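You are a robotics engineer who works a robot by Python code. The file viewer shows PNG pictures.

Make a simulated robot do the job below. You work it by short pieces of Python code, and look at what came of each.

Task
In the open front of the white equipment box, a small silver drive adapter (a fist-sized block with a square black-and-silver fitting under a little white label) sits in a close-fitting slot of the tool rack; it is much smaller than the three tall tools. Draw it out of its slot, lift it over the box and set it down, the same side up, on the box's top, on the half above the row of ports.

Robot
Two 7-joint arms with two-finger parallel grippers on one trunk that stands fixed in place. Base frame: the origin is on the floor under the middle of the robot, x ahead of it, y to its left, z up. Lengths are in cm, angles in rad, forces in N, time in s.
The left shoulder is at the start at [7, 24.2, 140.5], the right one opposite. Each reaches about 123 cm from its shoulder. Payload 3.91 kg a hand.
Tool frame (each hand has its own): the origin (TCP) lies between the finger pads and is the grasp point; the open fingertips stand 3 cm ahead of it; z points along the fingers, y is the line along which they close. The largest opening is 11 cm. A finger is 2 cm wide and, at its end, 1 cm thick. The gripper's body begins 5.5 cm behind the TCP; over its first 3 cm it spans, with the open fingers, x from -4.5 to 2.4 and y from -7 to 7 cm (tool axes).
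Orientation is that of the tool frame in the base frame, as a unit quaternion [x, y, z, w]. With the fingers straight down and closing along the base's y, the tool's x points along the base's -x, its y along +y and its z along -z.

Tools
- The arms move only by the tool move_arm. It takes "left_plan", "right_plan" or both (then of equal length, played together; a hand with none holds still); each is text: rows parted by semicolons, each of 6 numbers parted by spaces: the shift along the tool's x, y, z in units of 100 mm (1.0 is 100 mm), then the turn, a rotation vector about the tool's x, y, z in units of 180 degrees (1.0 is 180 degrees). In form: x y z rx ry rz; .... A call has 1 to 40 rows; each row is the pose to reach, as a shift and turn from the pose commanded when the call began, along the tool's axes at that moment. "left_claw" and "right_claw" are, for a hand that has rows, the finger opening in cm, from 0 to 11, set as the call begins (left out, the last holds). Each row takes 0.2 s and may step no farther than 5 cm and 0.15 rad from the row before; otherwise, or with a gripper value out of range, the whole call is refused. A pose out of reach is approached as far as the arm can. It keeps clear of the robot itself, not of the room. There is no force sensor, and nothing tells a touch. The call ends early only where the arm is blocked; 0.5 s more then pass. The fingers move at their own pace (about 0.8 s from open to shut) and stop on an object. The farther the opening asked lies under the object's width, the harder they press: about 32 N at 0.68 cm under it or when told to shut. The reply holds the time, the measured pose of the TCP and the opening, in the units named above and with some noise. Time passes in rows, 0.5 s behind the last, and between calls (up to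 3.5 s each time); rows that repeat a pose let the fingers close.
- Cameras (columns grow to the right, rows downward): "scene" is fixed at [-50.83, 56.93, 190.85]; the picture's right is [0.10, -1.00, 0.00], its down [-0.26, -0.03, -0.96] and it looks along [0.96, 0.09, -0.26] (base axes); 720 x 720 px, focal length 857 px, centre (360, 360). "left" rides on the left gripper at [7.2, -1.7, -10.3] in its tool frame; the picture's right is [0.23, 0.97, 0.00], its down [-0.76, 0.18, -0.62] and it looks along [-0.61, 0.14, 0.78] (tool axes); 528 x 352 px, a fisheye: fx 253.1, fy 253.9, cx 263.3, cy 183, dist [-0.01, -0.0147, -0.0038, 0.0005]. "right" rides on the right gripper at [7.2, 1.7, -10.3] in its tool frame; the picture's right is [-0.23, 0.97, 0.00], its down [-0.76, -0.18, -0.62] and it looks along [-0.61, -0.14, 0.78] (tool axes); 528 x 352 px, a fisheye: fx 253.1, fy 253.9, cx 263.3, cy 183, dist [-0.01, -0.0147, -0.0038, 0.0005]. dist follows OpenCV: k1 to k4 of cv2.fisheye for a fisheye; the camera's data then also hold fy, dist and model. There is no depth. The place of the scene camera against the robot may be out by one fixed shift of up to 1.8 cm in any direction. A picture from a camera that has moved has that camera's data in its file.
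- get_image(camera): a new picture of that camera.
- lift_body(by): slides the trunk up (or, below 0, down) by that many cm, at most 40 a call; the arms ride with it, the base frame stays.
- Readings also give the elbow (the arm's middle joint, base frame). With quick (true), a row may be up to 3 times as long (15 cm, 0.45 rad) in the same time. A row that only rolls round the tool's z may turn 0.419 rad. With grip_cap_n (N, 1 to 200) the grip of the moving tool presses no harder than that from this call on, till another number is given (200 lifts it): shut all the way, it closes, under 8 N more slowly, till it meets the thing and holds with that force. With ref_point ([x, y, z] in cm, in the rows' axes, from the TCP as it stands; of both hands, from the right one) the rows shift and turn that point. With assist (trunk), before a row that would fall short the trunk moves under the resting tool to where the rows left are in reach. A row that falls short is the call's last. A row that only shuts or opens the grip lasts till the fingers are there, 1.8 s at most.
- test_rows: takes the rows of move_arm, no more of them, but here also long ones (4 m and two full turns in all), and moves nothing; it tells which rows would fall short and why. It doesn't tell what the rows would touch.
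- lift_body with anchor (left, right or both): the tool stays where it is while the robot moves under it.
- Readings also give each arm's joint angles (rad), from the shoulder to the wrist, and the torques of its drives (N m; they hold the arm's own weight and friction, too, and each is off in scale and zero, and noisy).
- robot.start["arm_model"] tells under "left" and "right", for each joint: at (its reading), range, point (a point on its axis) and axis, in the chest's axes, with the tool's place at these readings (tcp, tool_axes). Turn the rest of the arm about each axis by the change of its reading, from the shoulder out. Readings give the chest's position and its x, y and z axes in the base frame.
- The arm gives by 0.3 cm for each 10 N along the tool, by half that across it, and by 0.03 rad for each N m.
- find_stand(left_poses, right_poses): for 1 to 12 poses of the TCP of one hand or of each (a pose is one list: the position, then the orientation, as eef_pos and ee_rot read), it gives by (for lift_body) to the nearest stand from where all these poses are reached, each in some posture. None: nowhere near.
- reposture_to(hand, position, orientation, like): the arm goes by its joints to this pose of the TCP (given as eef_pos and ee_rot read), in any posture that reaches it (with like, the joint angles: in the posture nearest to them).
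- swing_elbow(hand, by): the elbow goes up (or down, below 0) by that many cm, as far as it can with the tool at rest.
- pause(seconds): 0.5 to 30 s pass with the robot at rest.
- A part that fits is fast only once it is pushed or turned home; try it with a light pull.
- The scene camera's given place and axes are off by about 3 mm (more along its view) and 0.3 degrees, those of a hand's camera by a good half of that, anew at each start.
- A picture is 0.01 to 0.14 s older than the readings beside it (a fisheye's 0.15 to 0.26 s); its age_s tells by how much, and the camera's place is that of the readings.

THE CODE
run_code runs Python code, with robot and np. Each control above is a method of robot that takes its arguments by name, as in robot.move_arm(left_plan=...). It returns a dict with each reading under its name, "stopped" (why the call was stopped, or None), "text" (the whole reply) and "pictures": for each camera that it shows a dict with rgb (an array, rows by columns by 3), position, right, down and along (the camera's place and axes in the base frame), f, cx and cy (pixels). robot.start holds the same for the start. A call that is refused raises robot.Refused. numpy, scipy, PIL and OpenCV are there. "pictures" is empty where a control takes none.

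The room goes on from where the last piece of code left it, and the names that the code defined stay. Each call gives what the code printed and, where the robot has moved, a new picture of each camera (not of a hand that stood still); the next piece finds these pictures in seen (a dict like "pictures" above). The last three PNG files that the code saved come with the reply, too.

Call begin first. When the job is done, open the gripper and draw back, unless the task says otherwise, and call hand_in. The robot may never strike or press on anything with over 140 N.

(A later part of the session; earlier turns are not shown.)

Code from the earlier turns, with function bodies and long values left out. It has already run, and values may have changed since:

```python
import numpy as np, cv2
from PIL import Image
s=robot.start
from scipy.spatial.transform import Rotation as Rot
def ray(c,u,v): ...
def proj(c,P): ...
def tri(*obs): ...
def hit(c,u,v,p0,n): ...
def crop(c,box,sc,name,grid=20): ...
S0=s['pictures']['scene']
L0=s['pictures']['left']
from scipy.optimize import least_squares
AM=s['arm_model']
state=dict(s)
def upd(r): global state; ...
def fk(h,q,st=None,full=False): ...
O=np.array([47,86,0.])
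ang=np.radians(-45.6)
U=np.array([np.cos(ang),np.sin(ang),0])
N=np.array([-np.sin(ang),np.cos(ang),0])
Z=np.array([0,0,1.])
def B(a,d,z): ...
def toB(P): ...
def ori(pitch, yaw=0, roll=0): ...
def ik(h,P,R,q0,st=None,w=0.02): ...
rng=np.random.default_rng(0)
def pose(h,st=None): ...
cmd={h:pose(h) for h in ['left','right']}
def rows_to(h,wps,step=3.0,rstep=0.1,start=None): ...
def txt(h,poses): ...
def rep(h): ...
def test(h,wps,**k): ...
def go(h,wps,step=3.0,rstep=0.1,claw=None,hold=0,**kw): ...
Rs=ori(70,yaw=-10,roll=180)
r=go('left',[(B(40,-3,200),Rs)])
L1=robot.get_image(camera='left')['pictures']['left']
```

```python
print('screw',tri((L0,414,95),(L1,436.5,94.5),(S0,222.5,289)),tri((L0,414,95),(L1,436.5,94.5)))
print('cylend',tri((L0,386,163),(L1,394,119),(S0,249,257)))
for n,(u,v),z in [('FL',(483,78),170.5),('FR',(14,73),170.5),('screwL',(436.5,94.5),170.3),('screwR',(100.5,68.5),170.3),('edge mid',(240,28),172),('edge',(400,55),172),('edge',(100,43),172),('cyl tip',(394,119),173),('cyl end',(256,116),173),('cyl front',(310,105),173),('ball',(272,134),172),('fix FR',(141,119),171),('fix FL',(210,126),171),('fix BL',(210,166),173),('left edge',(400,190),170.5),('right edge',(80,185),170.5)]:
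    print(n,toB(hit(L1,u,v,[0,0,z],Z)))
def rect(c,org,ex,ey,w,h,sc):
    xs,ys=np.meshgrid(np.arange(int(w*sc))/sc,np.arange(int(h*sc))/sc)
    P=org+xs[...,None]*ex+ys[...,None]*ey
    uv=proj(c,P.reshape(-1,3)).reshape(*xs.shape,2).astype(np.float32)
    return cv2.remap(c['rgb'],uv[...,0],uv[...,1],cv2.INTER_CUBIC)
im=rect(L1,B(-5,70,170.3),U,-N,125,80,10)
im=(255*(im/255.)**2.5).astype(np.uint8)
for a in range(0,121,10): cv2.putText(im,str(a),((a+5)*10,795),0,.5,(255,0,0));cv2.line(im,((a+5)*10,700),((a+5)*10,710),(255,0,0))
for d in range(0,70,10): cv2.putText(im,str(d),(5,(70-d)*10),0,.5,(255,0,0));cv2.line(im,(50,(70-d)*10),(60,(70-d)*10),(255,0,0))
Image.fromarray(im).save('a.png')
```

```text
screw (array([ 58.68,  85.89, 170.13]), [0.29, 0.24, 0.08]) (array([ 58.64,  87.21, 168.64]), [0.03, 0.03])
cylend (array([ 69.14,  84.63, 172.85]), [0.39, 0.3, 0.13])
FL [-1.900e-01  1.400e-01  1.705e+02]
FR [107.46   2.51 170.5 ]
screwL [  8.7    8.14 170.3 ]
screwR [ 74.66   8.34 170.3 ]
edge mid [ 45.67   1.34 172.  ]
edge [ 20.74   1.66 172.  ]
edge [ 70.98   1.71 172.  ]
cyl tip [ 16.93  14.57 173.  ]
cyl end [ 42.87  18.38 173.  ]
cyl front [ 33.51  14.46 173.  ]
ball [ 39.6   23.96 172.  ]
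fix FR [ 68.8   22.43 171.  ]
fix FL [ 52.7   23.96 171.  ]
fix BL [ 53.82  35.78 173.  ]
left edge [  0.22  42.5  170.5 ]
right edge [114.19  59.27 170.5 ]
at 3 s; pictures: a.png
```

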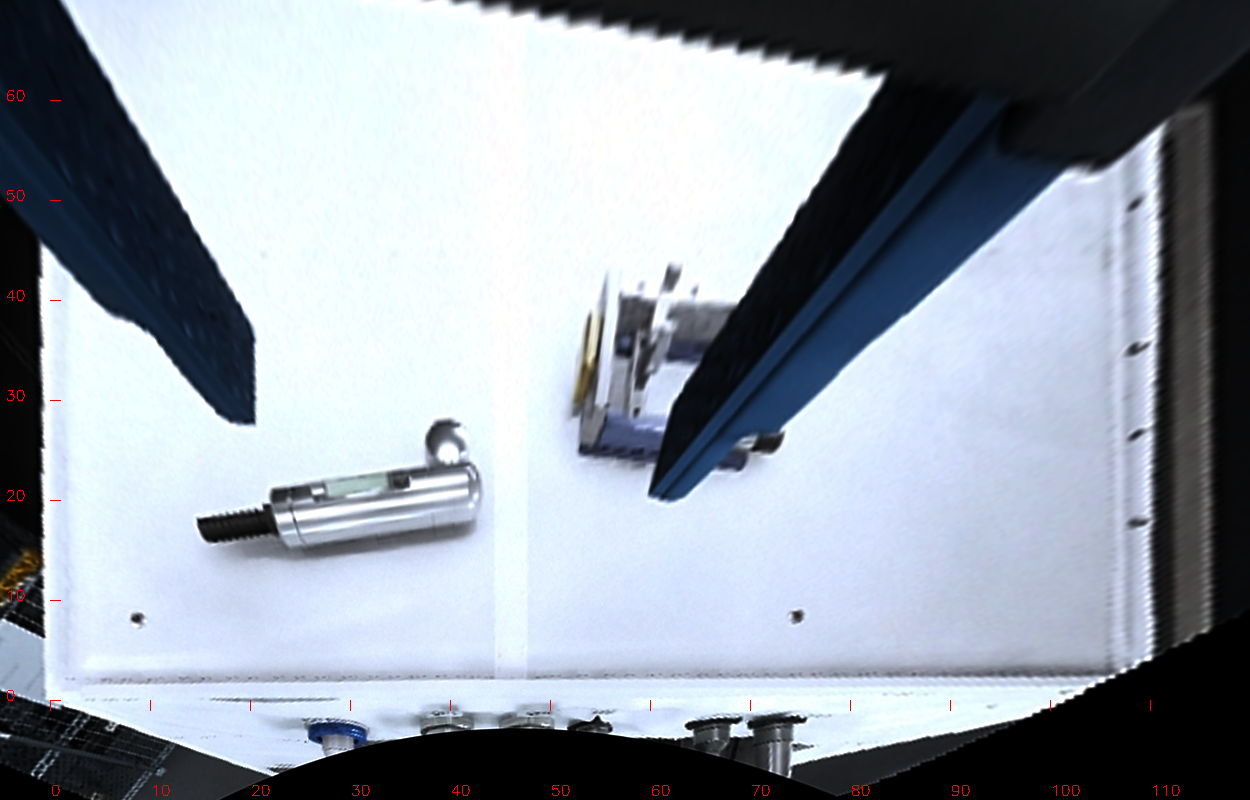

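```python
def simpath(h,q,poses,st=None,verbose=True):
    for P,R in poses:
        q,e=ik(h,P,R,q,st,w=0.05)
        pts=fk(h,q,st,full=True)[2]
        if verbose: print(toB(P),q.round(2),'e %.2f'%e,'elbow',toB(pts[3]),'wrist',toB(pts[5]))
    return q
for dz in [0,-20]:
  st=dict(state);st['chest position']=list(np.array(state['chest position'])+[0,0,dz])
  for q0 in [[0.79,1.44,-1.15,2.14,0.05,-1.41,-1.36],[0.6,0.8,-0.5,2.14,-0.1,-1.3,-2.1],[2.0,0.2,1.8,2.1,0.5,-1,0.5],[1.5,1.3,-2.0,2.1,0.,-1.2,-0.5]]:
    print('dz',dz)
    simpath('left',np.array(q0),[(B(31.6,-25,125),ori(0)),(B(31.6,-3,114.5),ori(20)),(B(31.6,-28,114.5),ori(20)),(B(45,-28,150),ori(20)),(B(58,-28,185),ori(20)),(B(58,6,175),ori(20))],st)
```

```text
dz 0
[ 31.6 -25.  125. ] [ 0.13  1.21 -0.51  2.5  -0.57 -1.84 -1.66] e 4.20 elbow [-15.23 -32.57 120.33] wrist [ 34.06 -41.   122.51]
[ 31.6  -3.  114.5] [ 0.1   1.29 -0.35  2.14 -0.02 -1.41 -1.58] e 0.00 elbow [-17.04 -32.02 124.79] wrist [ 31.6  -20.85 121.01]
[ 31.6 -28.  114.5] [-0.08  1.02 -0.35  2.5  -0.37 -1.8  -1.72] e 3.75 elbow [-15.45 -39.2  111.06] wrist [ 33.83 -43.47 118.66]
[ 45. -28. 150.] [ 0.75  0.13 -0.12  2.46 -0.74 -2.   -2.99] e 4.03 elbow [ 39.26 -39.08 103.98] wrist [ 45.7  -44.97 153.27]
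[ 58. -28. 185.] [ 1.49 -0.08 -0.16  1.78 -0.86 -2.   -2.99] e 6.64 elbow [ 57.55 -36.66 139.86] wrist [ 60.49 -44.14 189.27]
[ 58.   6. 175.] [ 1.4   0.13  0.07  1.42 -0.61 -1.64 -2.99] e 0.00 elbow [ 48.44 -28.48 135.27] wrist [ 58.   -11.86 181.51]
dz 0
[ 31.6 -25.  125. ] [ 0.01  1.1  -0.35  2.5  -0.62 -1.77 -1.77] e 4.20 elbow [-15.14 -35.8  114.92] wrist [ 34.06 -41.   122.51]
[ 31.6  -3.  114.5] [-0.01  1.13 -0.14  2.14 -0.07 -1.4  -1.75] e 0.00 elbow [-16.18 -35.23 117.12] wrist [ 31.6  -20.85 121.01]
[ 31.6 -28.  114.5] [-0.11  0.98 -0.31  2.5  -0.4  -1.79 -1.77] e 3.75 elbow [-15.24 -40.81 109.16] wrist [ 33.83 -43.47 118.66]
[ 45. -28. 150.] [ 0.75  0.13 -0.12  2.46 -0.74 -2.   -2.99] e 4.03 elbow [ 39.26 -39.08 103.98] wrist [ 45.7  -44.97 153.27]
[ 58. -28. 185.] [ 1.49 -0.08 -0.16  1.78 -0.86 -2.   -2.99] e 6.64 elbow [ 57.55 -36.66 139.86] wrist [ 60.49 -44.14 189.27]
[ 58.   6. 175.] [ 1.4   0.13  0.07  1.42 -0.61 -1.64 -2.99] e 0.00 elbow [ 48.44 -28.48 135.27] wrist [ 58.   -11.86 181.51]
dz 0
[ 31.6 -25.  125. ] [ 2.01 -0.39  2.56  2.5   0.64 -1.43  0.76] e 5.23 elbow [ 62.75 -51.09 159.26] wrist [ 30.73 -39.2  122.68]
[ 31.6  -3.  114.5] [ 2.   -0.15  2.47  2.14  0.25 -0.96  0.69] e 0.00 elbow [ 55.57 -40.19 160.46] wrist [ 31.6  -20.86 121.  ]
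[ 31.6 -28.  114.5] [ 1.9  -0.39  2.56  2.5   0.38 -1.24  0.9 ] e 5.79 elbow [ 63.93 -49.89 154.23] wrist [ 29.29 -40.66 119.3 ]
[ 45. -28. 150.] [ 2.93 -0.39  2.56  2.5  -0.32 -0.57  0.77] e 13.34 elbow [ 39.4  -74.96 189.49] wrist [ 31.7  -38.17 156.44]
[ 58. -28. 185.] [ 2.96 -0.39  2.56  1.43  0.2   0.83  0.33] e 17.11 elbow [ 38.33 -76.05 189.9 ] wrist [ 54.05 -30.19 202.34]
[ 58.   6. 175.] [ 2.56 -0.35  2.37  1.42  0.21  0.3   0.46] e 0.00 elbow [ 49.25 -61.14 182.25] wrist [ 58.   -11.86 181.5 ]
dz 0
[ 31.6 -25.  125. ] [ 0.29  1.28 -0.71  2.5  -0.52 -1.89 -1.58] e 4.20 elbow [-14.81 -30.38 124.47] wrist [ 34.06 -41.   122.51]
[ 31.6  -3.  114.5] [ 0.29  1.38 -0.6   2.14  0.01 -1.41 -1.47] e 0.00 elbow [-16.81 -30.26 129.57] wrist [ 31.6  -20.85 121.01]
[ 31.6 -28.  114.5] [-0.05  1.06 -0.4   2.5  -0.36 -1.82 -1.68] e 3.75 elbow [-15.55 -37.88 112.7 ] wrist [ 33.83 -43.47 118.66]
[ 45. -28. 150.] [ 0.75  0.13 -0.12  2.46 -0.74 -2.   -2.99] e 4.03 elbow [ 39.26 -39.08 103.98] wrist [ 45.7  -44.97 153.27]
[ 58. -28. 185.] [ 1.49 -0.08 -0.16  1.78 -0.86 -2.   -2.99] e 6.64 elbow [ 57.55 -36.66 139.86] wrist [ 60.49 -44.14 189.27]
[ 58.   6. 175.] [ 1.4   0.13  0.07  1.42 -0.61 -1.64 -2.99] e 0.00 elbow [ 48.44 -28.48 135.27] wrist [ 58.   -11.86 181.51]
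dz -20
[ 31.6 -25.  125. ] [ 0.62  1.07 -0.31  2.5  -0.19 -1.98 -2.15] e 7.41 elbow [ -4.34 -25.71 100.78] wrist [ 36.78 -38.09 126.5 ]
[ 31.6  -3.  114.5] [ 0.25  1.02  0.07  2.22  0.12 -1.62 -2.17] e 0.00 elbow [ -9.44 -31.79  94.53] wrist [ 31.6  -20.85 121.01]
[ 31.6 -28.  114.5] [ 1.77  1.34 -1.74  2.5   0.52 -2.   -1.39] e 9.00 elbow [ -9.91 -24.37 123.19] wrist [ 38.12 -38.46 122.51]
[ 45. -28. 150.] [ 2.58  0.97 -1.87  2.23  1.1  -2.   -1.54] e 0.00 elbow [ -1.23 -28.55 148.23] wrist [ 45.   -45.85 156.51]
[ 58. -28. 185.] [ 2.68  0.49 -1.79  1.34  1.15 -1.9  -2.01] e 0.00 elbow [ 16.26 -40.01 164.51] wrist [ 58.   -45.85 191.51]
[ 58.   6. 175.] [ 2.42  0.58 -1.9   0.99  1.   -1.44 -2.19] e 0.00 elbow [ 19.55 -30.24 155.25] wrist [ 58.   -11.85 181.51]
dz -20
[ 31.6 -25.  125. ] [ 0.57  0.99 -0.23  2.5  -0.25 -1.96 -2.25] e 7.41 elbow [ -1.87 -26.53  96.87] wrist [ 36.78 -38.09 126.5 ]
[ 31.6  -3.  114.5] [ 0.27  0.92  0.11  2.22  0.07 -1.63 -2.28] e 0.00 elbow [ -6.19 -32.74  90.41] wrist [ 31.6  -20.85 121.01]
[ 31.6 -28.  114.5] [ 1.77  1.34 -1.74  2.5   0.52 -2.   -1.39] e 9.00 elbow [ -9.91 -24.37 123.19] wrist [ 38.12 -38.46 122.51]
[ 45. -28. 150.] [ 2.58  0.97 -1.87  2.23  1.1  -2.   -1.54] e 0.00 elbow [ -1.23 -28.55 148.23] wrist [ 45.   -45.85 156.51]
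[ 58. -28. 185.] [ 2.68  0.49 -1.79  1.34  1.15 -1.9  -2.01] e 0.00 elbow [ 16.26 -40.01 164.51] wrist [ 58.   -45.85 191.51]
[ 58.   6. 175.] [ 2.42  0.58 -1.9   0.99  1.   -1.44 -2.19] e 0.00 elbow [ 19.55 -30.24 155.25] wrist [ 58.   -11.85 181.51]
dz -20
[ 31.6 -25.  125. ] [ 2.66 -0.39  2.56  2.5   0.38 -0.97  0.39] e 7.94 elbow [ 48.13 -66.04 164.05] wrist [ 33.56 -36.32 126.5 ]
[ 31.6  -3.  114.5] [ 2.49 -0.07  2.52  2.22  0.17 -0.74  0.36] e 0.00 elbow [ 41.88 -47.81 161.9 ] wrist [ 31.6  -20.86 121.  ]
[ 31.6 -28.  114.5] [ 2.57 -0.39  2.56  2.5   0.14 -0.66  0.61] e 9.73 elbow [ 50.79 -63.33 161.5 ] wrist [ 33.83 -36.05 123.11]
[ 45. -28. 150.] [ 2.96 -0.39  2.56  2.07 -1.48 -0.06  1.96] e 17.49 elbow [ 38.33 -76.05 169.9 ] wrist [ 41.07 -28.72 153.85]
[ 58. -28. 185.] [ 2.96 -0.39  2.37  1.13 -2.64 -1.    2.99] e 14.79 elbow [ 37.72 -75.98 170.18] wrist [ 50.39 -36.35 198.  ]
[ 58.   6. 175.] [ 2.06 -0.32  1.11  1.04 -1.57 -1.09  2.99] e 1.50 elbow [ 57.82 -48.81 146.72] wrist [ 56.87 -12.26 180.91]
dz -20
[ 31.6 -25.  125. ] [ 1.31  1.36 -1.12  2.5   0.07 -2.   -1.73] e 7.41 elbow [-10.88 -24.9  118.33] wrist [ 36.72 -38.05 126.49]
[ 31.6  -3.  114.5] [ 1.21  1.52 -1.19  2.22  0.35 -1.49 -1.63] e 0.00 elbow [-17.68 -29.51 119.66] wrist [ 31.6  -20.85 121.01]
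[ 31.6 -28.  114.5] [ 1.78  1.34 -1.74  2.5   0.52 -2.   -1.39] e 9.00 elbow [ -9.91 -24.37 123.2 ] wrist [ 38.12 -38.46 122.51]
[ 45. -28. 150.] [ 2.58  0.97 -1.87  2.23  1.1  -2.   -1.54] e 0.00 elbow [ -1.23 -28.55 148.23] wrist [ 45.   -45.85 156.51]
[ 58. -28. 185.] [ 2.68  0.49 -1.79  1.34  1.15 -1.9  -2.01] e 0.00 elbow [ 16.26 -40.01 164.51] wrist [ 58.   -45.85 191.51]
[ 58.   6. 175.] [ 2.42  0.58 -1.9   0.99  1.   -1.44 -2.19] e 0.00 elbow [ 19.55 -30.24 155.25] wrist [ 58.   -11.85 181.51]
at 3 s; pictures: none, as the robot has not moved
```

```python
Rr=ori(45,yaw=50,roll=180)
simpath('right',np.array(state['right_joint angles']),rows_to('right',[(B(72,-38,165),ori(70,yaw=10,roll=180)),(B(66,-28,130),Rr)],step=12,rstep=.4))
test('right',[(B(72,-38,165),ori(70,yaw=10,roll=180)),(B(66,-28,130),Rr)])
```

```text
[ 67.95 -37.   178.17] [ 2.33  0.2  -1.56  1.25 -0.95  1.83 -2.29] e 0.00 elbow [ 83.22 -82.57 177.41] wrist [ 67.64 -39.25 197.04]
[ 69.97 -37.5  171.58] [ 2.23  0.31 -1.51  1.45 -1.06  1.66 -2.54] e 0.00 elbow [ 89.08 -85.   172.99] wrist [ 70.05 -41.97 190.05]
[ 72. -38. 165.] [ 2.12  0.4  -1.47  1.6  -1.16  1.52 -2.81] e 0.00 elbow [ 94.12 -87.18 167.52] wrist [ 73.14 -44.41 182.86]
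[ 70.5  -35.5  156.25] [ 1.98  0.43 -1.47  1.7  -1.23  1.33 -2.92] e 0.00 elbow [ 96.94 -85.93 161.23] wrist [ 73.83 -43.21 173.3 ]
[ 69.  -33.  147.5] [ 1.51  0.33 -1.05  1.77 -1.57  1.51 -2.99] e 0.62 elbow [ 97.9  -78.71 139.4 ] wrist [ 74.27 -41.76 163.52]
[ 67.5  -30.5  138.75] [ 1.58  0.4  -1.34  1.85 -1.57  1.12 -2.99] e 5.18 elbow [ 99.5  -81.72 141.91] wrist [ 71.9  -41.59 153.45]
[ 66. -28. 130.] [ 1.91  0.36 -1.93  1.89 -1.57  0.44 -2.99] e 8.68 elbow [ 96.76 -81.5  156.35] wrist [ 70.13 -41.72 141.72]
right hand would fall short: row 7, 8 (row 7: joint 7 at its end (1 is at the shoulder); short by 9.5 cm and 0.209 rad; another posture of the arm reaches the last pose; with assist the robot looks for a place from which the rows are in reach)
at 3 s; pictures: scene
```

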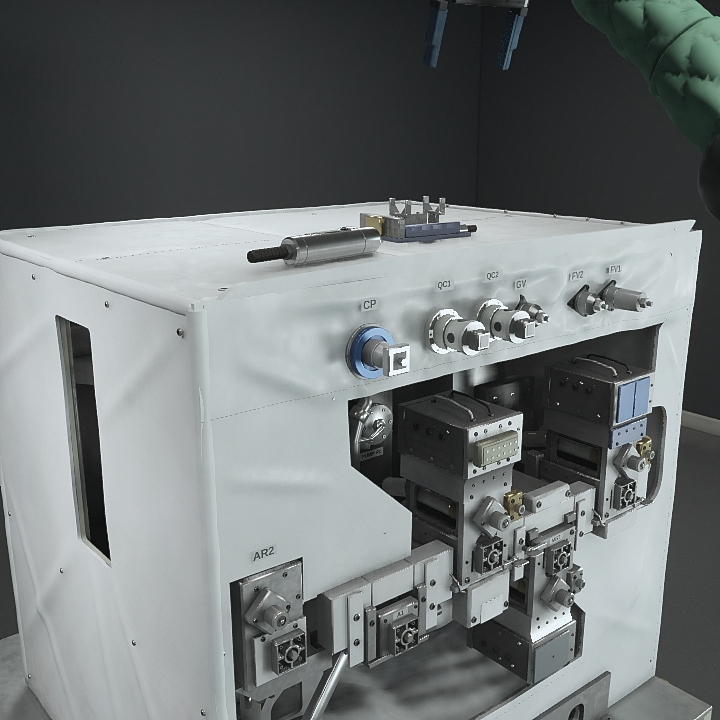

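```python
Rr=ori(0,yaw=45)
wp=[(B(72,-38,165),ori(65,yaw=45)),(B(62,-28,130),Rr)]
simpath('right',np.array(state['right_joint angles']),rows_to('right',wp,step=12,rstep=.4))
test('right',wp)
```

```text
[ 67.14 -36.8  180.8 ] [ 2.38  0.14 -1.66  1.11 -0.74  1.89 -1.72] e 0.00 elbow [ 79.8  -81.58 179.56] wrist [ 68.97 -37.06 199.71]
[ 68.35 -37.1  176.85] [ 2.37  0.21 -1.71  1.22 -0.67  1.75 -1.41] e 0.00 elbow [ 82.69 -84.08 178.77] wrist [ 71.81 -38.18 195.51]
[ 69.57 -37.4  172.9 ] [ 2.37  0.28 -1.78  1.33 -0.62  1.59 -1.12] e 0.00 elbow [ 85.09 -86.86 178.17] wrist [ 74.28 -39.75 191.16]
[ 70.78 -37.7  168.95] [ 2.39  0.34 -1.85  1.45 -0.59  1.41 -0.84] e 0.00 elbow [ 86.85 -89.75 177.86] wrist [ 76.27 -41.64 186.72]
[ 72. -38. 165.] [ 2.41  0.38 -1.94  1.55 -0.58  1.23 -0.56] e 0.00 elbow [ 87.8  -92.51 178.  ] wrist [ 77.68 -43.67 182.22]
[ 69.5  -35.5  156.25] [ 2.27  0.45 -1.91  1.72 -0.59  0.86 -0.58] e 0.00 elbow [ 93.04 -92.19 171.86] wrist [ 78.36 -44.36 170.54]
[ 67.  -33.  147.5] [ 2.06  0.5  -1.85  1.83 -0.61  0.52 -0.66] e 0.00 elbow [ 97.79 -90.15 162.88] wrist [ 78.34 -44.33 157.71]
[ 64.5  -30.5  138.75] [ 1.74  0.51 -1.7   1.87 -0.65  0.28 -0.84] e 0.00 elbow [101.3  -87.19 148.06] wrist [ 77.4  -43.4  144.07]
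[ 62. -28. 130.] [ 1.26  0.45 -1.4   1.82 -0.68  0.24 -1.14] e 0.00 elbow [ 99.   -85.41 125.93] wrist [ 75.44 -41.44 130.  ]
every row is in reach
at 3 s; pictures: scene
```

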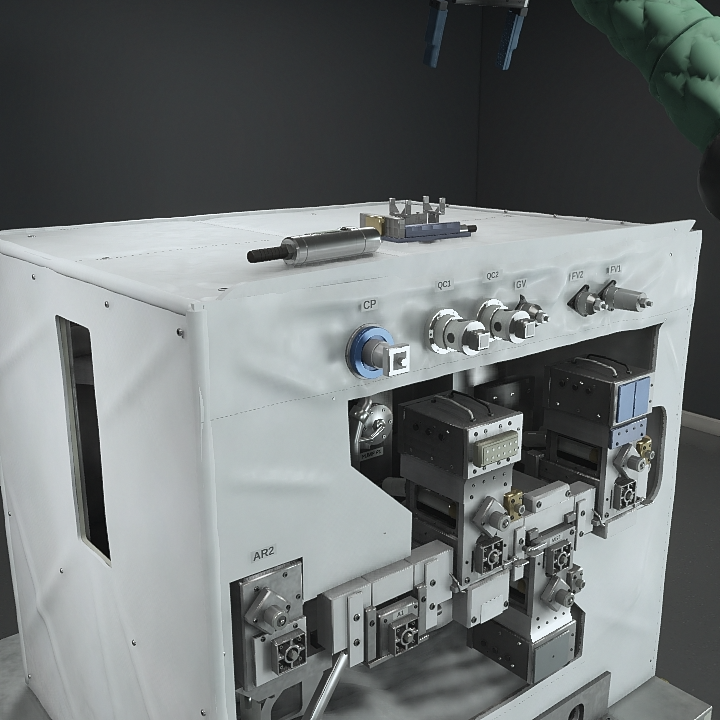

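```python
r=go('right',wp)
R1=robot.get_image(camera='right')['pictures']['right']
crop(R1,(0,0,528,352),3,'a.png')
```

```text
right pos [ 70.42  21.87 130.11] box [ 62.21 -28.14 130.11] err [ 0.05 -0.24  0.11] rot err [-0.23  0.    0.14] grip 11.02 
  q [1.323, 0.469, -1.457, 1.861, -0.531, 0.201, -1.257] tq [43.8, 0.84, 17.31, 4.51, 0.4, -0.32, -0.07] elbow [55.56, -45.41, 128.78] [ 99.88 -85.83 128.78] stopped None
at 10 s; pictures: scene, right, a.png
```

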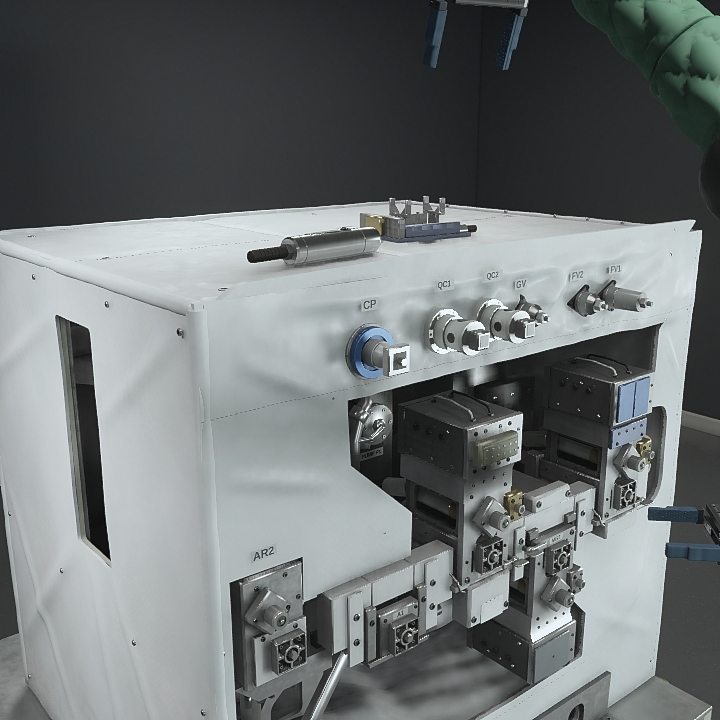

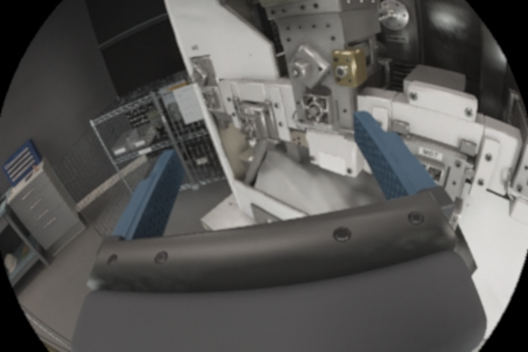

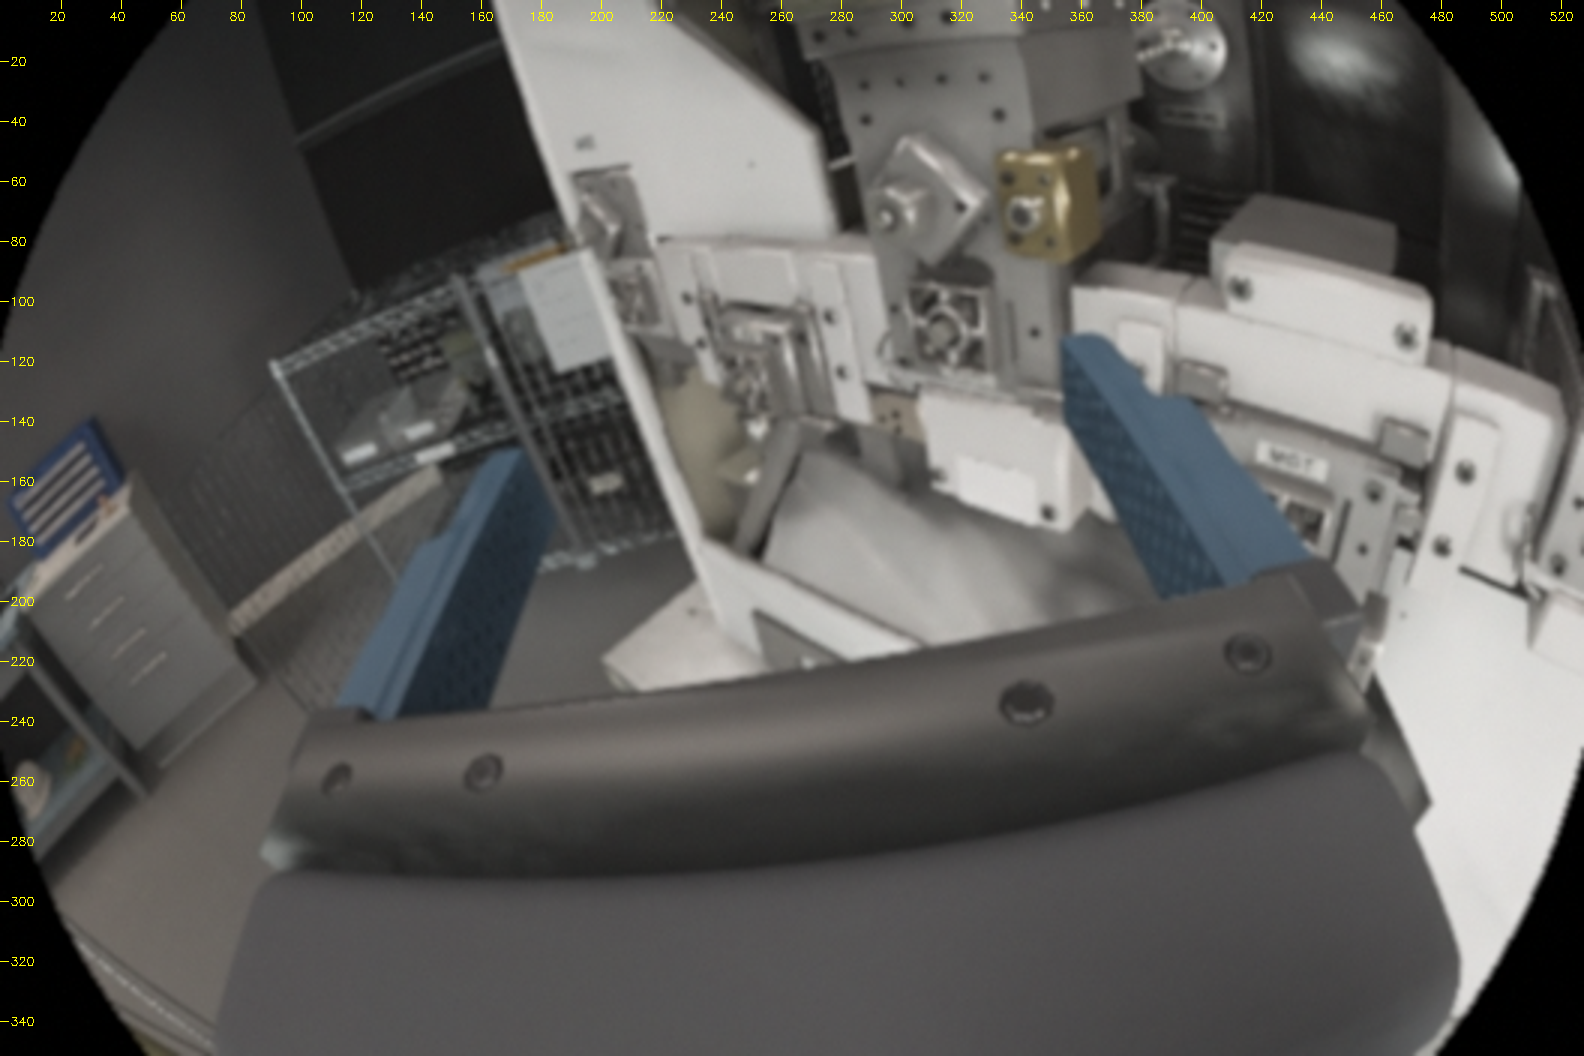

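```python
wp=[(B(38,-20,200),ori(72,yaw=-20,roll=180)),(B(36,-32,195),ori(80,yaw=-100,roll=180)),(B(36,-32,190),ori(60,yaw=-10))]
simpath('left',np.array(state['left_joint angles']),rows_to('left',wp,step=12,rstep=.5))
test('left',wp)
for P,R in [(B(36,-32,185),ori(20,-20)),(B(36,-30,180),ori(10,-15)),(B(40,-28,175),ori(10,-20))]:
  for q0 in [[2.4,1.0,-1.8,1.9,1.0,-1.6,-1.5],[1.0,1.3,-0.6,2.0,0.3,-1.6,-1.8],[0,2.0,0.3,1.9,0.6,-1.5,-1.9]]:
    simpath('left',np.array(q0),[(P,R)])
```

```text
[ 39.  -11.5 200. ] [ 2.61 -0.18  1.75  0.9   0.84  1.88  2.81] e 0.00 elbow [ 40.22 -56.41 186.63] wrist [ 37.42 -17.48 217.97]
[ 38. -20. 200.] [ 2.69 -0.32  1.75  1.1   0.8   1.9   2.66] e 0.00 elbow [ 42.37 -64.63 187.49] wrist [ 36.   -25.52 218.07]
[ 37.33 -24.   198.33] [ 2.79 -0.35  1.88  1.21  0.75  1.92  2.22] e 0.00 elbow [ 40.45 -68.97 188.98] wrist [ 33.94 -27.78 216.64]
[ 36.67 -28.   196.67] [ 2.89 -0.36  2.01  1.3   0.66  1.96  1.8 ] e 0.00 elbow [ 37.82 -72.71 190.29] wrist [ 32.83 -29.59 215.21]
[ 36. -32. 195.] [ 2.96 -0.38  2.1   1.38  0.57  2.    1.36] e 0.72 elbow [ 36.56 -76.03 190.66] wrist [ 32.81 -31.58 213.36]
[ 36.   -32.   193.75] [ 2.96 -0.39  2.13  1.38  0.48  1.93  0.96] e 1.65 elbow [ 36.89 -76.27 190.51] wrist [ 34.6  -31.79 213.33]
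[ 36.  -32.  192.5] [ 2.96 -0.39  2.15  1.38  0.43  1.82  0.57] e 4.33 elbow [ 36.95 -76.26 190.48] wrist [ 35.53 -31.56 212.95]
[ 36.   -32.   191.25] [ 2.96 -0.39  2.15  1.39  0.44  1.7   0.17] e 7.18 elbow [ 36.96 -76.26 190.48] wrist [ 35.28 -31.25 212.31]
[ 36. -32. 190.] [ 2.96 -0.39  2.13  1.43  0.52  1.6  -0.26] e 9.79 elbow [ 36.89 -76.27 190.5 ] wrist [ 33.6  -30.84 211.24]
left hand would fall short: row 2, 4, 5, 6, 7, 8, 9, 10, 11, 12, 13 (row 2: the arm would meet the robot's body; short by 6.1 cm and 0.07 rad; another posture of the arm reaches the last pose; with assist the robot looks for a place from which the rows are in reach)
[ 36. -32. 185.] [ 2.71  1.11 -1.62  2.12  1.29 -1.84 -2.  ] e 0.00 elbow [ -9.02 -30.97 165.55] wrist [ 29.9  -48.78 191.51]
[ 36. -32. 185.] [ 2.37  1.08 -1.21  2.12  1.18 -2.   -2.06] e 0.00 elbow [ -3.51 -26.17 161.87] wrist [ 29.9  -48.78 191.51]
[ 36. -32. 185.] [ 0.17  2.18  0.78  2.12  1.47 -1.49 -1.93] e 0.00 elbow [-16.58 -44.06 173.54] wrist [ 29.9  -48.78 191.51]
[ 36. -30. 180.] [ 2.68  1.17 -1.7   2.26  1.04 -1.81 -1.92] e 0.00 elbow [-10.52 -30.07 162.25] wrist [ 31.16 -48.08 183.31]
[ 36. -30. 180.] [ 2.17  1.14 -1.11  2.26  0.91 -2.   -2.05] e 0.00 elbow [ -3.68 -24.11 156.53] wrist [ 31.16 -48.07 183.31]
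[ 36. -30. 180.] [ 0.18  2.14  0.69  2.26  1.19 -1.49 -1.76] e 0.00 elbow [-17.23 -42.75 171.7 ] wrist [ 31.16 -48.08 183.31]
[ 40. -28. 175.] [ 2.6   1.19 -1.74  2.3   0.98 -1.69 -1.87] e 0.00 elbow [ -9.97 -28.78 160.31] wrist [ 33.6  -45.58 178.31]
[ 40. -28. 175.] [ 1.76  1.07 -0.76  2.3   0.76 -2.   -2.13] e 0.00 elbow [  2.4  -20.15 148.57] wrist [ 33.6  -45.58 178.31]
[ 40. -28. 175.] [ 0.09  2.12  0.66  2.3   1.1  -1.39 -1.69] e 0.00 elbow [-15.65 -40.39 171.05] wrist [ 33.6  -45.58 178.31]
at 10 s; pictures: scene
```

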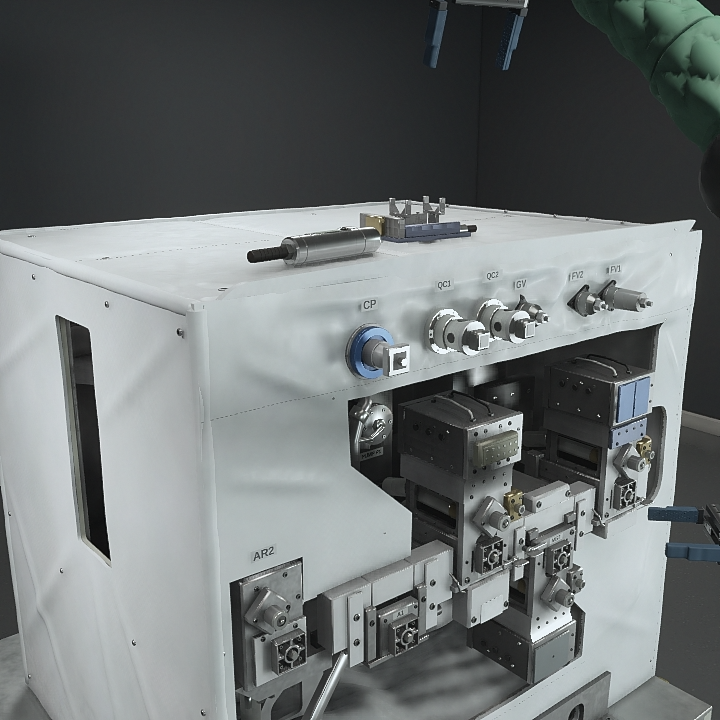

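```python
Pt,Rt=B(34,-20,203),ori(15,-10)
q1=simpath('left',np.array([2.7,0.7,-1.2,1.4,1.2,-1.7,-2.0]),[(Pt,Rt)])
q0=np.array(state['left_joint angles'])
for t in np.linspace(0,1,11):
    p,T,pts=fk('left',q0+(q1-q0)*t,full=True);print(round(t,1),toB(p),toB(pts[3]),toB(pts[5]))
simpath('left',q1,rows_to('left',[(B(38,-24,170),ori(10,-10)),(B(36,-20,140),ori(5,-5)),(B(31.6,-16,126),ori(0))],step=12,rstep=.5,start=(Pt,Rt)))
```

```text
[ 34. -20. 203.] [ 2.61  0.95 -1.49  1.63  0.98 -1.84 -2.33] e 0.00 elbow [ -1.6  -30.45 170.56] wrist [ 30.81 -38.07 207.93]
0.0 [ 39.07  -4.99 200.87] [ 36.28 -48.73 185.26] [ 37.83 -11.5  218.68]
0.1 [ 15.99   1.1  205.55] [ 31.43 -46.1  185.73] [ 19.55 -11.2  219.58]
0.2 [ -7.52  -2.87 212.13] [ 26.76 -43.93 185.77] [  3.37 -16.18 220.23]
0.3 [-25.29 -16.19 220.23] [ 22.38 -42.09 185.4 ] [ -8.57 -25.19 220.93]
0.4 [-32.33 -34.38 229.07] [ 18.32 -40.44 184.64] [-14.83 -36.19 221.89]
0.5 [-27.09 -50.89 237.13] [ 14.59 -38.86 183.48] [-14.98 -46.7  223.09]
0.6 [-12.17 -59.74 242.16] [ 11.14 -37.24 181.91] [ -9.62 -54.36 224.11]
0.7 [  6.71 -58.14 241.8 ] [  7.88 -35.55 179.88] [ -0.28 -57.44 224.14]
0.8 [ 23.14 -47.61 234.58] [  4.72 -33.8  177.33] [ 10.99 -55.25 222.12]
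0.9 [ 32.6  -33.   220.85] [  1.57 -32.06 174.24] [ 21.97 -48.26 216.98]
1.0 [ 34. -20. 203.] [ -1.6  -30.45 170.56] [ 30.81 -38.07 207.93]
[ 35.33 -21.33 192.  ] [ 2.54  1.07 -1.51  1.9   0.96 -1.85 -2.16] e 0.00 elbow [ -5.08 -28.39 164.82] wrist [ 32.12 -39.54 196.39]
[ 36.67 -22.67 181.  ] [ 2.47  1.17 -1.55  2.14  0.91 -1.85 -2.01] e 0.00 elbow [ -7.67 -27.25 159.82] wrist [ 33.44 -40.99 184.85]
[ 38. -24. 170.] [ 2.38  1.24 -1.61  2.33  0.81 -1.84 -1.85] e 0.00 elbow [ -9.28 -26.53 155.61] wrist [ 34.75 -42.43 173.31]
[ 37.33 -22.67 160.  ] [ 2.27  1.33 -1.71  2.46  0.63 -1.82 -1.75] e 0.00 elbow [-11.72 -26.62 150.76] wrist [ 34.61 -41.27 162.76]
[ 36.67 -21.33 150.  ] [ 1.34  1.36 -0.98  2.5   0.33 -1.86 -1.8 ] e 1.27 elbow [-10.87 -25.01 139.34] wrist [ 35.24 -39.09 152.78]
[ 36. -20. 140.] [ 0.53  1.21 -0.38  2.5  -0.03 -1.81 -1.91] e 2.05 elbow [-10.48 -27.42 125.03] wrist [ 35.65 -37.16 141.82]
[ 33.8 -18.  133. ] [ 0.21  1.28 -0.29  2.5  -0.21 -1.72 -1.75] e 0.48 elbow [-15.78 -30.91 125.41] wrist [ 33.25 -36.56 133.73]
[ 31.6 -16.  126. ] [ 0.05  1.34 -0.33  2.45 -0.36 -1.69 -1.57] e 0.00 elbow [-18.36 -32.34 127.38] wrist [ 31.6  -35.   126.01]
at 10 s; pictures: none, as the robot has not moved
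```

```python
def repost(h,P,R,like=None):
    k=dict(hand=h,position=[float(x) for x in P],orientation=[float(x) for x in Rot.from_matrix(R).as_quat()])
    if like is not None:k['like']=[float(x) for x in like]
    try:
        r=upd(robot.reposture_to(**k));cmd[h]=(np.array(P),R);rep(h);print(r['text'][:300])
    except robot.Refused as e: print('refused',e)
repost('left',Pt,Rt,q1)
```

```text
refused it found no way there; nothing moved
at 10 s; pictures: scene
```

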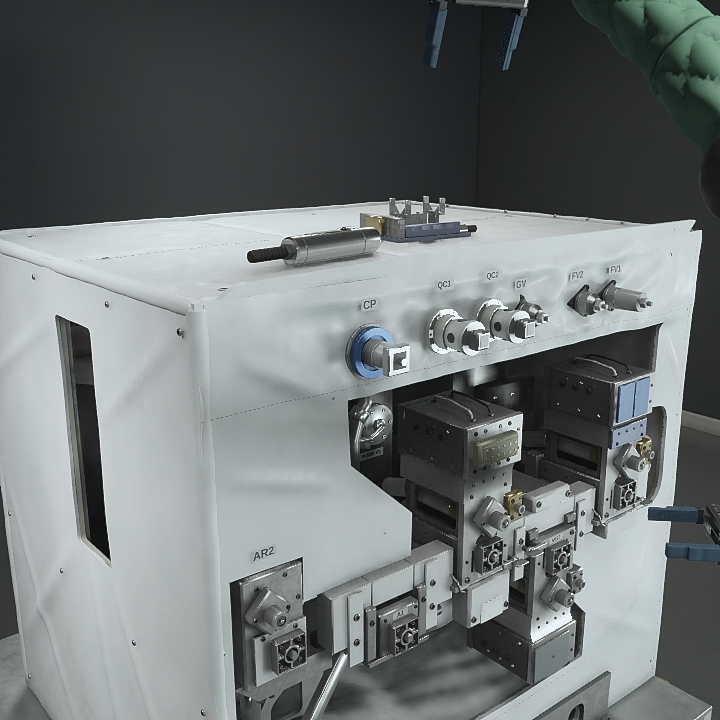

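```python
def wrist_ik(W,j3,qg):
    def f(x):
        q=np.array([x[0],x[1],j3,x[2],0,0,0]);return fk('left',q,full=True)[2][5]-W
    r=least_squares(f,[qg[0],qg[1],qg[3]],bounds=([-1.1,-.39,.05],[2.95,2.55,2.5]));return r.x,np.linalg.norm(r.fun)
W0=fk('left',q0,full=True)[2][5];W1=fk('left',q1,full=True)[2][5]
path=[];qg=q0.copy()
for t in np.linspace(0,1,9)[1:]:
    q=q0+(q1-q0)*t
    x,e=wrist_ik(W0+(W1-W0)*t,q[2],qg);q[0],q[1],q[3]=x;qg=q
    p,T,pts=fk('left',q,full=True);path.append((q,p,T));print(q.round(2),round(e,2),toB(p),toB(pts[3]),toB(pts[5]))
```

```text
[ 2.42 -0.13  1.33  0.85  0.89  1.43  2.32] 0.0 [ 30.8   -1.31 205.47] [ 43.32 -49.48 181.79] [ 36.95 -14.82 217.34]
[ 2.25 -0.13  0.93  1.    0.9   0.97  1.65] 0.0 [ 23.16  -4.23 215.13] [ 47.86 -45.87 176.03] [ 36.08 -18.14 215.99]
[ 2.08 -0.03  0.53  1.14  0.91  0.5   0.99] 0.0 [ 22.1  -13.51 225.88] [ 47.97 -38.9  169.51] [ 35.2  -21.46 214.65]
[1.96 0.19 0.12 1.26 0.93 0.03 0.33] 0.0 [ 30.12 -23.82 231.81] [ 41.76 -30.35 164.12] [ 34.32 -24.78 213.3 ]
[ 1.96  0.48 -0.28  1.36  0.94 -0.44 -0.34] 0.0 [ 41.9  -27.67 228.97] [ 29.72 -24.12 162.21] [ 33.44 -28.1  211.96]
[ 2.09  0.72 -0.68  1.46  0.96 -0.91 -1.  ] 0.0 [ 47.47 -24.31 220.01] [ 16.66 -23.02 163.91] [ 32.57 -31.43 210.62]
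[ 2.32  0.88 -1.09  1.55  0.97 -1.38 -1.66] 0.0 [ 43.74 -20.1  210.4 ] [  6.23 -25.75 167.13] [ 31.69 -34.75 209.27]
[ 2.61  0.95 -1.49  1.63  0.98 -1.84 -2.33] 0.0 [ 34. -20. 203.] [ -1.6  -30.45 170.56] [ 30.81 -38.07 207.93]
at 10 s; pictures: none, as the robot has not moved
```

```python
path=[];qg=q0.copy()
for t in np.linspace(0,1,9)[1:]:
    q=q0+(q1-q0)*t
    x,e=wrist_ik(W0+(W1-W0)*t-N*6*np.sin(np.pi*t)+Z*4*np.sin(np.pi*t),q[2],qg);q[0],q[1],q[3]=x;qg=q
    p,T,pts=fk('left',q,full=True);path.append((q,p,Rot.from_matrix(T).as_matrix()));print(q.round(2),round(e,2),toB(p),toB(pts[3]),toB(pts[5]))
for i in [1,2,4,5,7]:
    q,p,T=path[i]
    c0=state['clock']
    repost('left',p,T,q)
    if state['clock']==c0 or state['stopped'] or np.abs(np.array(state['left_joint angles'])-q).max()>.7: break
```

```text
[ 2.45 -0.15  1.33  0.85  0.89  1.43  2.32] 0.0 [ 31.04  -3.26 207.28] [ 43.35 -50.94 182.53] [ 36.95 -17.12 218.87]
[ 2.29 -0.17  0.93  1.01  0.9   0.97  1.65] 0.0 [ 23.53  -8.12 218.42] [ 47.89 -48.46 177.76] [ 36.08 -22.38 218.82]
[ 2.14 -0.07  0.53  1.13  0.91  0.5   0.99] 0.0 [ 22.17 -19.18 229.75] [ 48.35 -42.18 172.5 ] [ 35.2  -27.   218.34]
[2.04 0.13 0.12 1.24 0.93 0.03 0.33] 0.0 [ 29.61 -30.74 235.71] [ 42.97 -33.68 168.09] [ 34.32 -30.78 217.3 ]
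[ 2.03  0.41 -0.28  1.34  0.94 -0.44 -0.34] 0.0 [ 41.36 -34.65 232.9 ] [ 31.56 -26.68 166.13] [ 33.44 -33.65 215.66]
[ 2.15  0.67 -0.68  1.44  0.96 -0.91 -1.  ] 0.0 [ 47.49 -29.57 223.5 ] [ 18.17 -24.56 166.82] [ 32.57 -35.67 213.44]
[ 2.35  0.85 -1.09  1.54  0.97 -1.38 -1.66] 0.0 [ 43.95 -22.63 212.47] [  6.88 -26.51 168.63] [ 31.69 -37.04 210.8 ]
[ 2.61  0.95 -1.49  1.63  0.98 -1.84 -2.33] 0.0 [ 34. -20. 203.] [ -1.6  -30.45 170.56] [ 30.81 -38.07 207.93]
left pos [ 57.68  63.53 218.36] box [ 23.53  -8.09 218.36] err [ 0.02  0.02 -0.06] rot err [ 0.06  0.06 -0.01] grip 10.98 
  q [2.745, -0.255, 1.871, 1.03, -0.3, 0.813, 2.21] tq [33.39, -7.75, -5.68, -13.84, -0.97, -1.06, 0.19] elbow [28.61, 13.69, 189.33] [ 38.8  -63.73 189.33] stopped None
clock: 13.1
left_eef_pos: [57.68, 63.53, 218.36]
left_ee_rot: [0.044, 0.713, 0.7, 0.009]
left_grip_width: 10.98
left_joint angles: [2.745, -0.255, 1.871, 1.03, -0.3, 0.813, 2.21]
left_joint torques: [33.39, -7.75, -5.68, -13.84, -0.97, -1.06, 0.19]
left_elbow: [28.61, 13.69, 189.33]
right_eef_pos: [
at 13 s; pictures: scene, right, left
```

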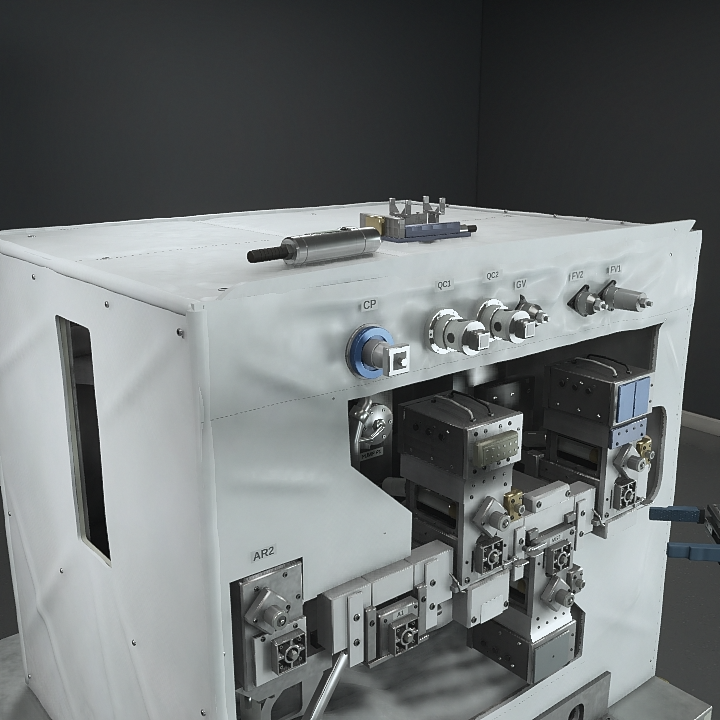

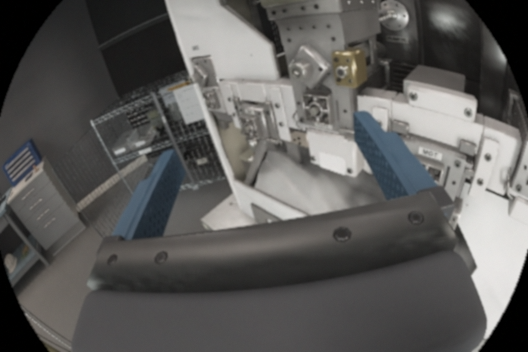

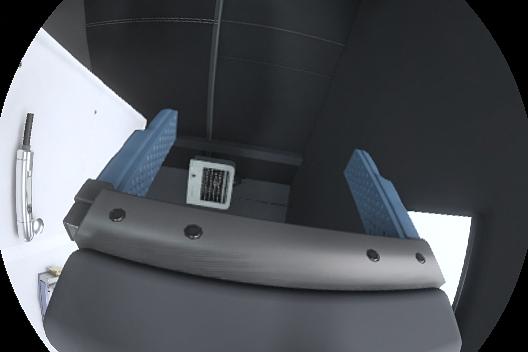

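```python
r=upd(robot.swing_elbow(hand='left',by=-20));rep('left');print(r['text'][-300:])
```

```text
left pos [ 57.68  63.53 218.36] box [ 23.53  -8.09 218.36] err [ 0.02  0.02 -0.06] rot err [ 0.06  0.06 -0.01] grip 10.98 
  q [2.745, -0.255, 1.871, 1.03, -0.3, 0.813, 2.21] tq [33.54, -7.33, -4.53, -13.42, -1.07, -0.86, 0.09] elbow [28.61, 13.69, 189.33] [ 38.8  -63.73 189.33] stopped None
, -1.457, 1.859, -0.531, 0.202, -1.255]
right_joint torques: [43.15, 0.44, 17.82, 3.29, 0.61, -0.33, -0.45]
right_elbow: [55.56, -45.41, 128.78]
trunk travel left (down, up): [-85.0, 9.0]
chest position: [1.19, 0.07, 140.44]
chest axes: [[1.0, 0.0, -0.009], [0.0, 1.0, 0.0001], [0.009, -0.0001, 1.0]]
at 14 s; pictures: scene
```

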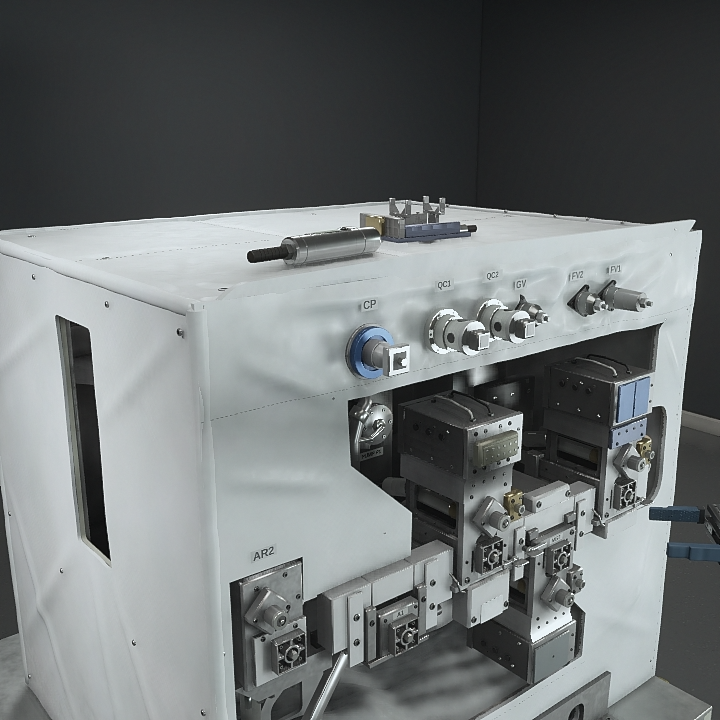

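```python
print(r['text'])
```

```text
clock: 13.6
left_eef_pos: [57.68, 63.53, 218.36]
left_ee_rot: [0.044, 0.713, 0.7, 0.009]
left_grip_width: 10.98
left_joint angles: [2.745, -0.255, 1.871, 1.03, -0.3, 0.813, 2.21]
left_joint torques: [33.54, -7.33, -4.53, -13.42, -1.07, -0.86, 0.09]
left_elbow: [28.61, 13.69, 189.33]
left hand out of reach, approached as far as the arm can: row 1
right_eef_pos: [70.26, 21.85, 130.28]
right_ee_rot: [0.503, 0.499, 0.502, -0.496]
right_grip_width: 11.02
right_joint angles: [1.325, 0.469, -1.457, 1.859, -0.531, 0.202, -1.255]
right_joint torques: [43.15, 0.44, 17.82, 3.29, 0.61, -0.33, -0.45]
right_elbow: [55.56, -45.41, 128.78]
trunk travel left (down, up): [-85.0, 9.0]
chest position: [1.19, 0.07, 140.44]
chest axes: [[1.0, 0.0, -0.009], [0.0, 1.0, 0.0001], [0.009, -0.0001, 1.0]]
at 14 s; pictures: none, as the robot has not moved
```

```python
q0=np.array(state['left_joint angles'])
Wm=B(15,-30,216)
path=[];qg=q0.copy()
for t in np.linspace(0,1,9):
    q=q0+(q1-q0)*t
    W=Wm if t<.6 else Wm+(W1-Wm)*(t-.6)/.4
    x,e=wrist_ik(W,q[2],qg);q[0],q[1],q[3]=x;qg=q
    p,T,pts=fk('left',q,full=True);path.append((q,p,Rot.from_matrix(T).as_matrix()));print(q.round(2),round(e,2),toB(p),toB(pts[3]),toB(pts[5]))
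test('left',[(path[0][1],path[0][2])])
```

```text
[ 2.95 -0.24  1.87  1.32 -0.3   0.81  2.21] 0.95 [  2.44 -16.69 210.6 ] [ 31.15 -70.8  192.7 ] [ 15.63 -29.29 215.95]
[ 2.7  -0.27  1.45  1.33 -0.14  0.48  1.64] 0.0 [ -0.35 -18.97 217.99] [ 39.92 -63.72 188.67] [ 15. -30. 216.]
[ 2.44 -0.18  1.03  1.33  0.02  0.15  1.08] 0.0 [  0.74 -22.19 225.83] [ 44.52 -53.12 182.84] [ 15. -30. 216.]
[ 2.23  0.02  0.61  1.33  0.18 -0.18  0.51] 0.0 [  6.18 -25.4  232.19] [ 42.96 -40.69 175.89] [ 15. -30. 216.]
[ 2.1   0.31  0.19  1.33  0.34 -0.52 -0.06] 0.0 [ 14.8  -25.41 234.44] [ 33.75 -29.68 169.59] [ 15. -30. 216.]
[ 2.09  0.61 -0.23  1.36  0.5  -0.85 -0.63] 0.0 [ 22.91 -21.74 230.87] [ 20.68 -24.36 166.04] [ 15.99 -30.5  215.5 ]
[ 2.17  0.82 -0.65  1.46  0.66 -1.18 -1.19] 0.0 [ 30.88 -19.54 221.92] [ 10.37 -23.94 164.9 ] [ 20.93 -33.02 212.97]
[ 2.36  0.93 -1.07  1.55  0.82 -1.51 -1.76] 0.0 [ 34.3  -18.58 211.95] [  3.08 -26.47 166.82] [ 25.87 -35.55 210.45]
[ 2.61  0.95 -1.49  1.63  0.98 -1.84 -2.33] 0.0 [ 33.98 -19.99 202.99] [ -1.57 -30.52 170.52] [ 30.81 -38.07 207.93]
every row is in reach
at 14 s; pictures: scene
```

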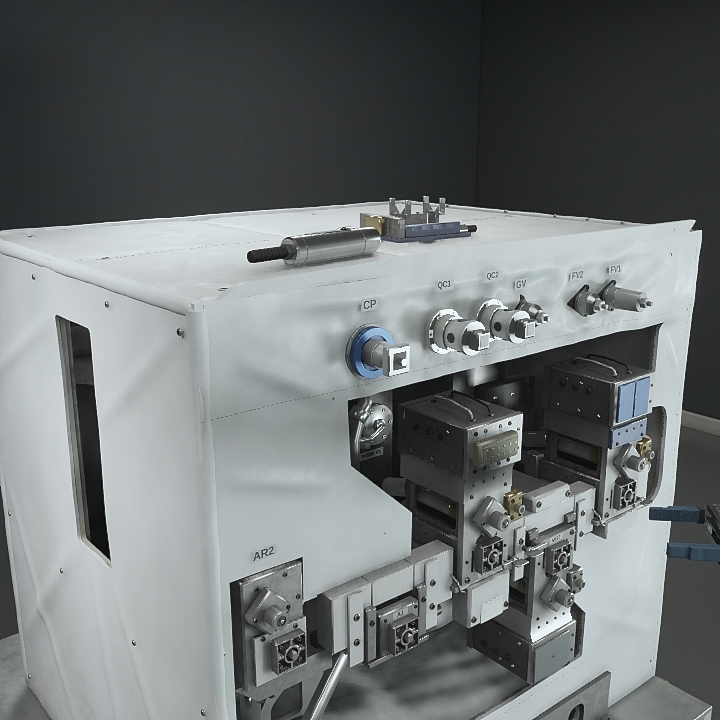

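```python
Wm=B(0,-26,220)
path=[];qg=q0.copy()
for t in np.linspace(0,1,9):
    q=q0+(q1-q0)*t
    W=Wm if t<.6 else Wm+(W1-Wm)*(t-.6)/.4
    x,e=wrist_ik(W,q[2],qg);q[0],q[1],q[3]=x;qg=q
    p,T,pts=fk('left',q,full=True);path.append((q,p,Rot.from_matrix(T).as_matrix()));print(q.round(2),round(e,2),toB(p),toB(pts[3]),toB(pts[5]))
```

```text
[ 2.95  0.07  1.87  0.91 -0.3   0.81  2.21] 6.78 [ -9.15  -6.83 217.4 ] [ 18.91 -58.73 193.07] [  3.56 -20.39 221.36]
[ 2.81 -0.02  1.45  1.07 -0.14  0.48  1.64] 0.0 [-15.47 -15.13 221.87] [ 26.45 -57.9  191.93] [ -0. -26. 220.]
[2.59 0.06 1.03 1.07 0.02 0.15 1.08] 0.0 [-14.57 -18.47 229.6 ] [ 30.5  -48.52 187.32] [  0. -26. 220.]
[ 2.4   0.23  0.61  1.07  0.18 -0.18  0.51] 0.0 [ -9.29 -20.58 235.67] [ 29.1  -38.54 181.25] [  0. -26. 220.]
[ 2.3   0.46  0.19  1.07  0.34 -0.52 -0.06] 0.0 [ -1.64 -19.2  237.67] [ 22.07 -30.82 175.33] [  0. -26. 220.]
[ 2.27  0.69 -0.23  1.13  0.5  -0.85 -0.63] 0.0 [  6.49 -15.78 234.07] [ 13.11 -26.9  170.46] [  1.93 -26.75 219.25]
[ 2.26  0.88 -0.65  1.35  0.66 -1.18 -1.19] 0.0 [ 19.65 -15.88 224.47] [  6.02 -25.26 166.01] [ 11.55 -30.52 215.47]
[ 2.4   0.97 -1.07  1.52  0.82 -1.51 -1.76] 0.0 [ 28.88 -17.   213.3 ] [  0.81 -27.04 166.56] [ 21.18 -34.3  211.7 ]
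[ 2.61  0.95 -1.49  1.63  0.98 -1.84 -2.33] 0.0 [ 33.98 -19.99 202.99] [ -1.57 -30.52 170.52] [ 30.81 -38.07 207.93]
at 14 s; pictures: none, as the robot has not moved
```

```python
for i in [1,3,5,6,8]:
    q,p,T=path[i]
    c0=state['clock']
    repost('left',p,T,q)
    if state['clock']==c0 or state['stopped'] or np.abs(np.array(state['left_joint angles'])-q).max()>.8: break
```

```text
left pos [ 25.2   86.5  221.96] box [-15.61 -15.23 221.96] err [-0.17  0.03  0.09] rot err [ 0.04  0.26 -0.11] grip 10.98 
  q [2.819, -0.028, 1.424, 1.087, -0.084, 0.469, 1.59] tq [21.2, -18.26, -3.03, -14.97, -0.58, -1.06, 0.07] elbow [23.97, 26.34, 192.13] [ 26.51 -58.2  192.13] stopped None
clock: 16.0
left_eef_pos: [25.2, 86.5, 221.96]
left_ee_rot: [0.073, 0.667, 0.715, -0.197]
left_grip_width: 10.98
left_joint angles: [2.819, -0.028, 1.424, 1.087, -0.084, 0.469, 1.59]
left_joint torques: [21.2, -18.26, -3.03, -14.97, -0.58, -1.06, 0.07]
left_elbow: [23.97, 26.34, 192.13]
right_eef_po
left pos [ 25.95  78.26 235.7 ] box [ -9.2  -20.46 235.7 ] err [0.15 0.03 0.03] rot err [ 0.05  0.09 -0.23] grip 10.98 
  q [2.752, -0.014, 1.302, 1.084, 0.73, -0.433, -0.803] tq [23.85, -21.13, -4.6, -13.97, -0.63, -0.67, 0.09] elbow [26.7, 27.09, 190.88] [ 27.89 -55.72 190.88] stopped None
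clock: 20.4
left_eef_pos: [25.95, 78.26, 235.7]
left_ee_rot: [-0.223, -0.194, -0.437, 0.849]
left_grip_width: 10.98
left_joint angles: [2.752, -0.014, 1.302, 1.084, 0.73, -0.433, -0.803]
left_joint torques: [23.85, -21.13, -4.6, -13.97, -0.63, -0.67, 0.09]
left_elbow: [26.7, 27.09, 190.88]
right_eef
at 20 s; pictures: scene, right, left
```

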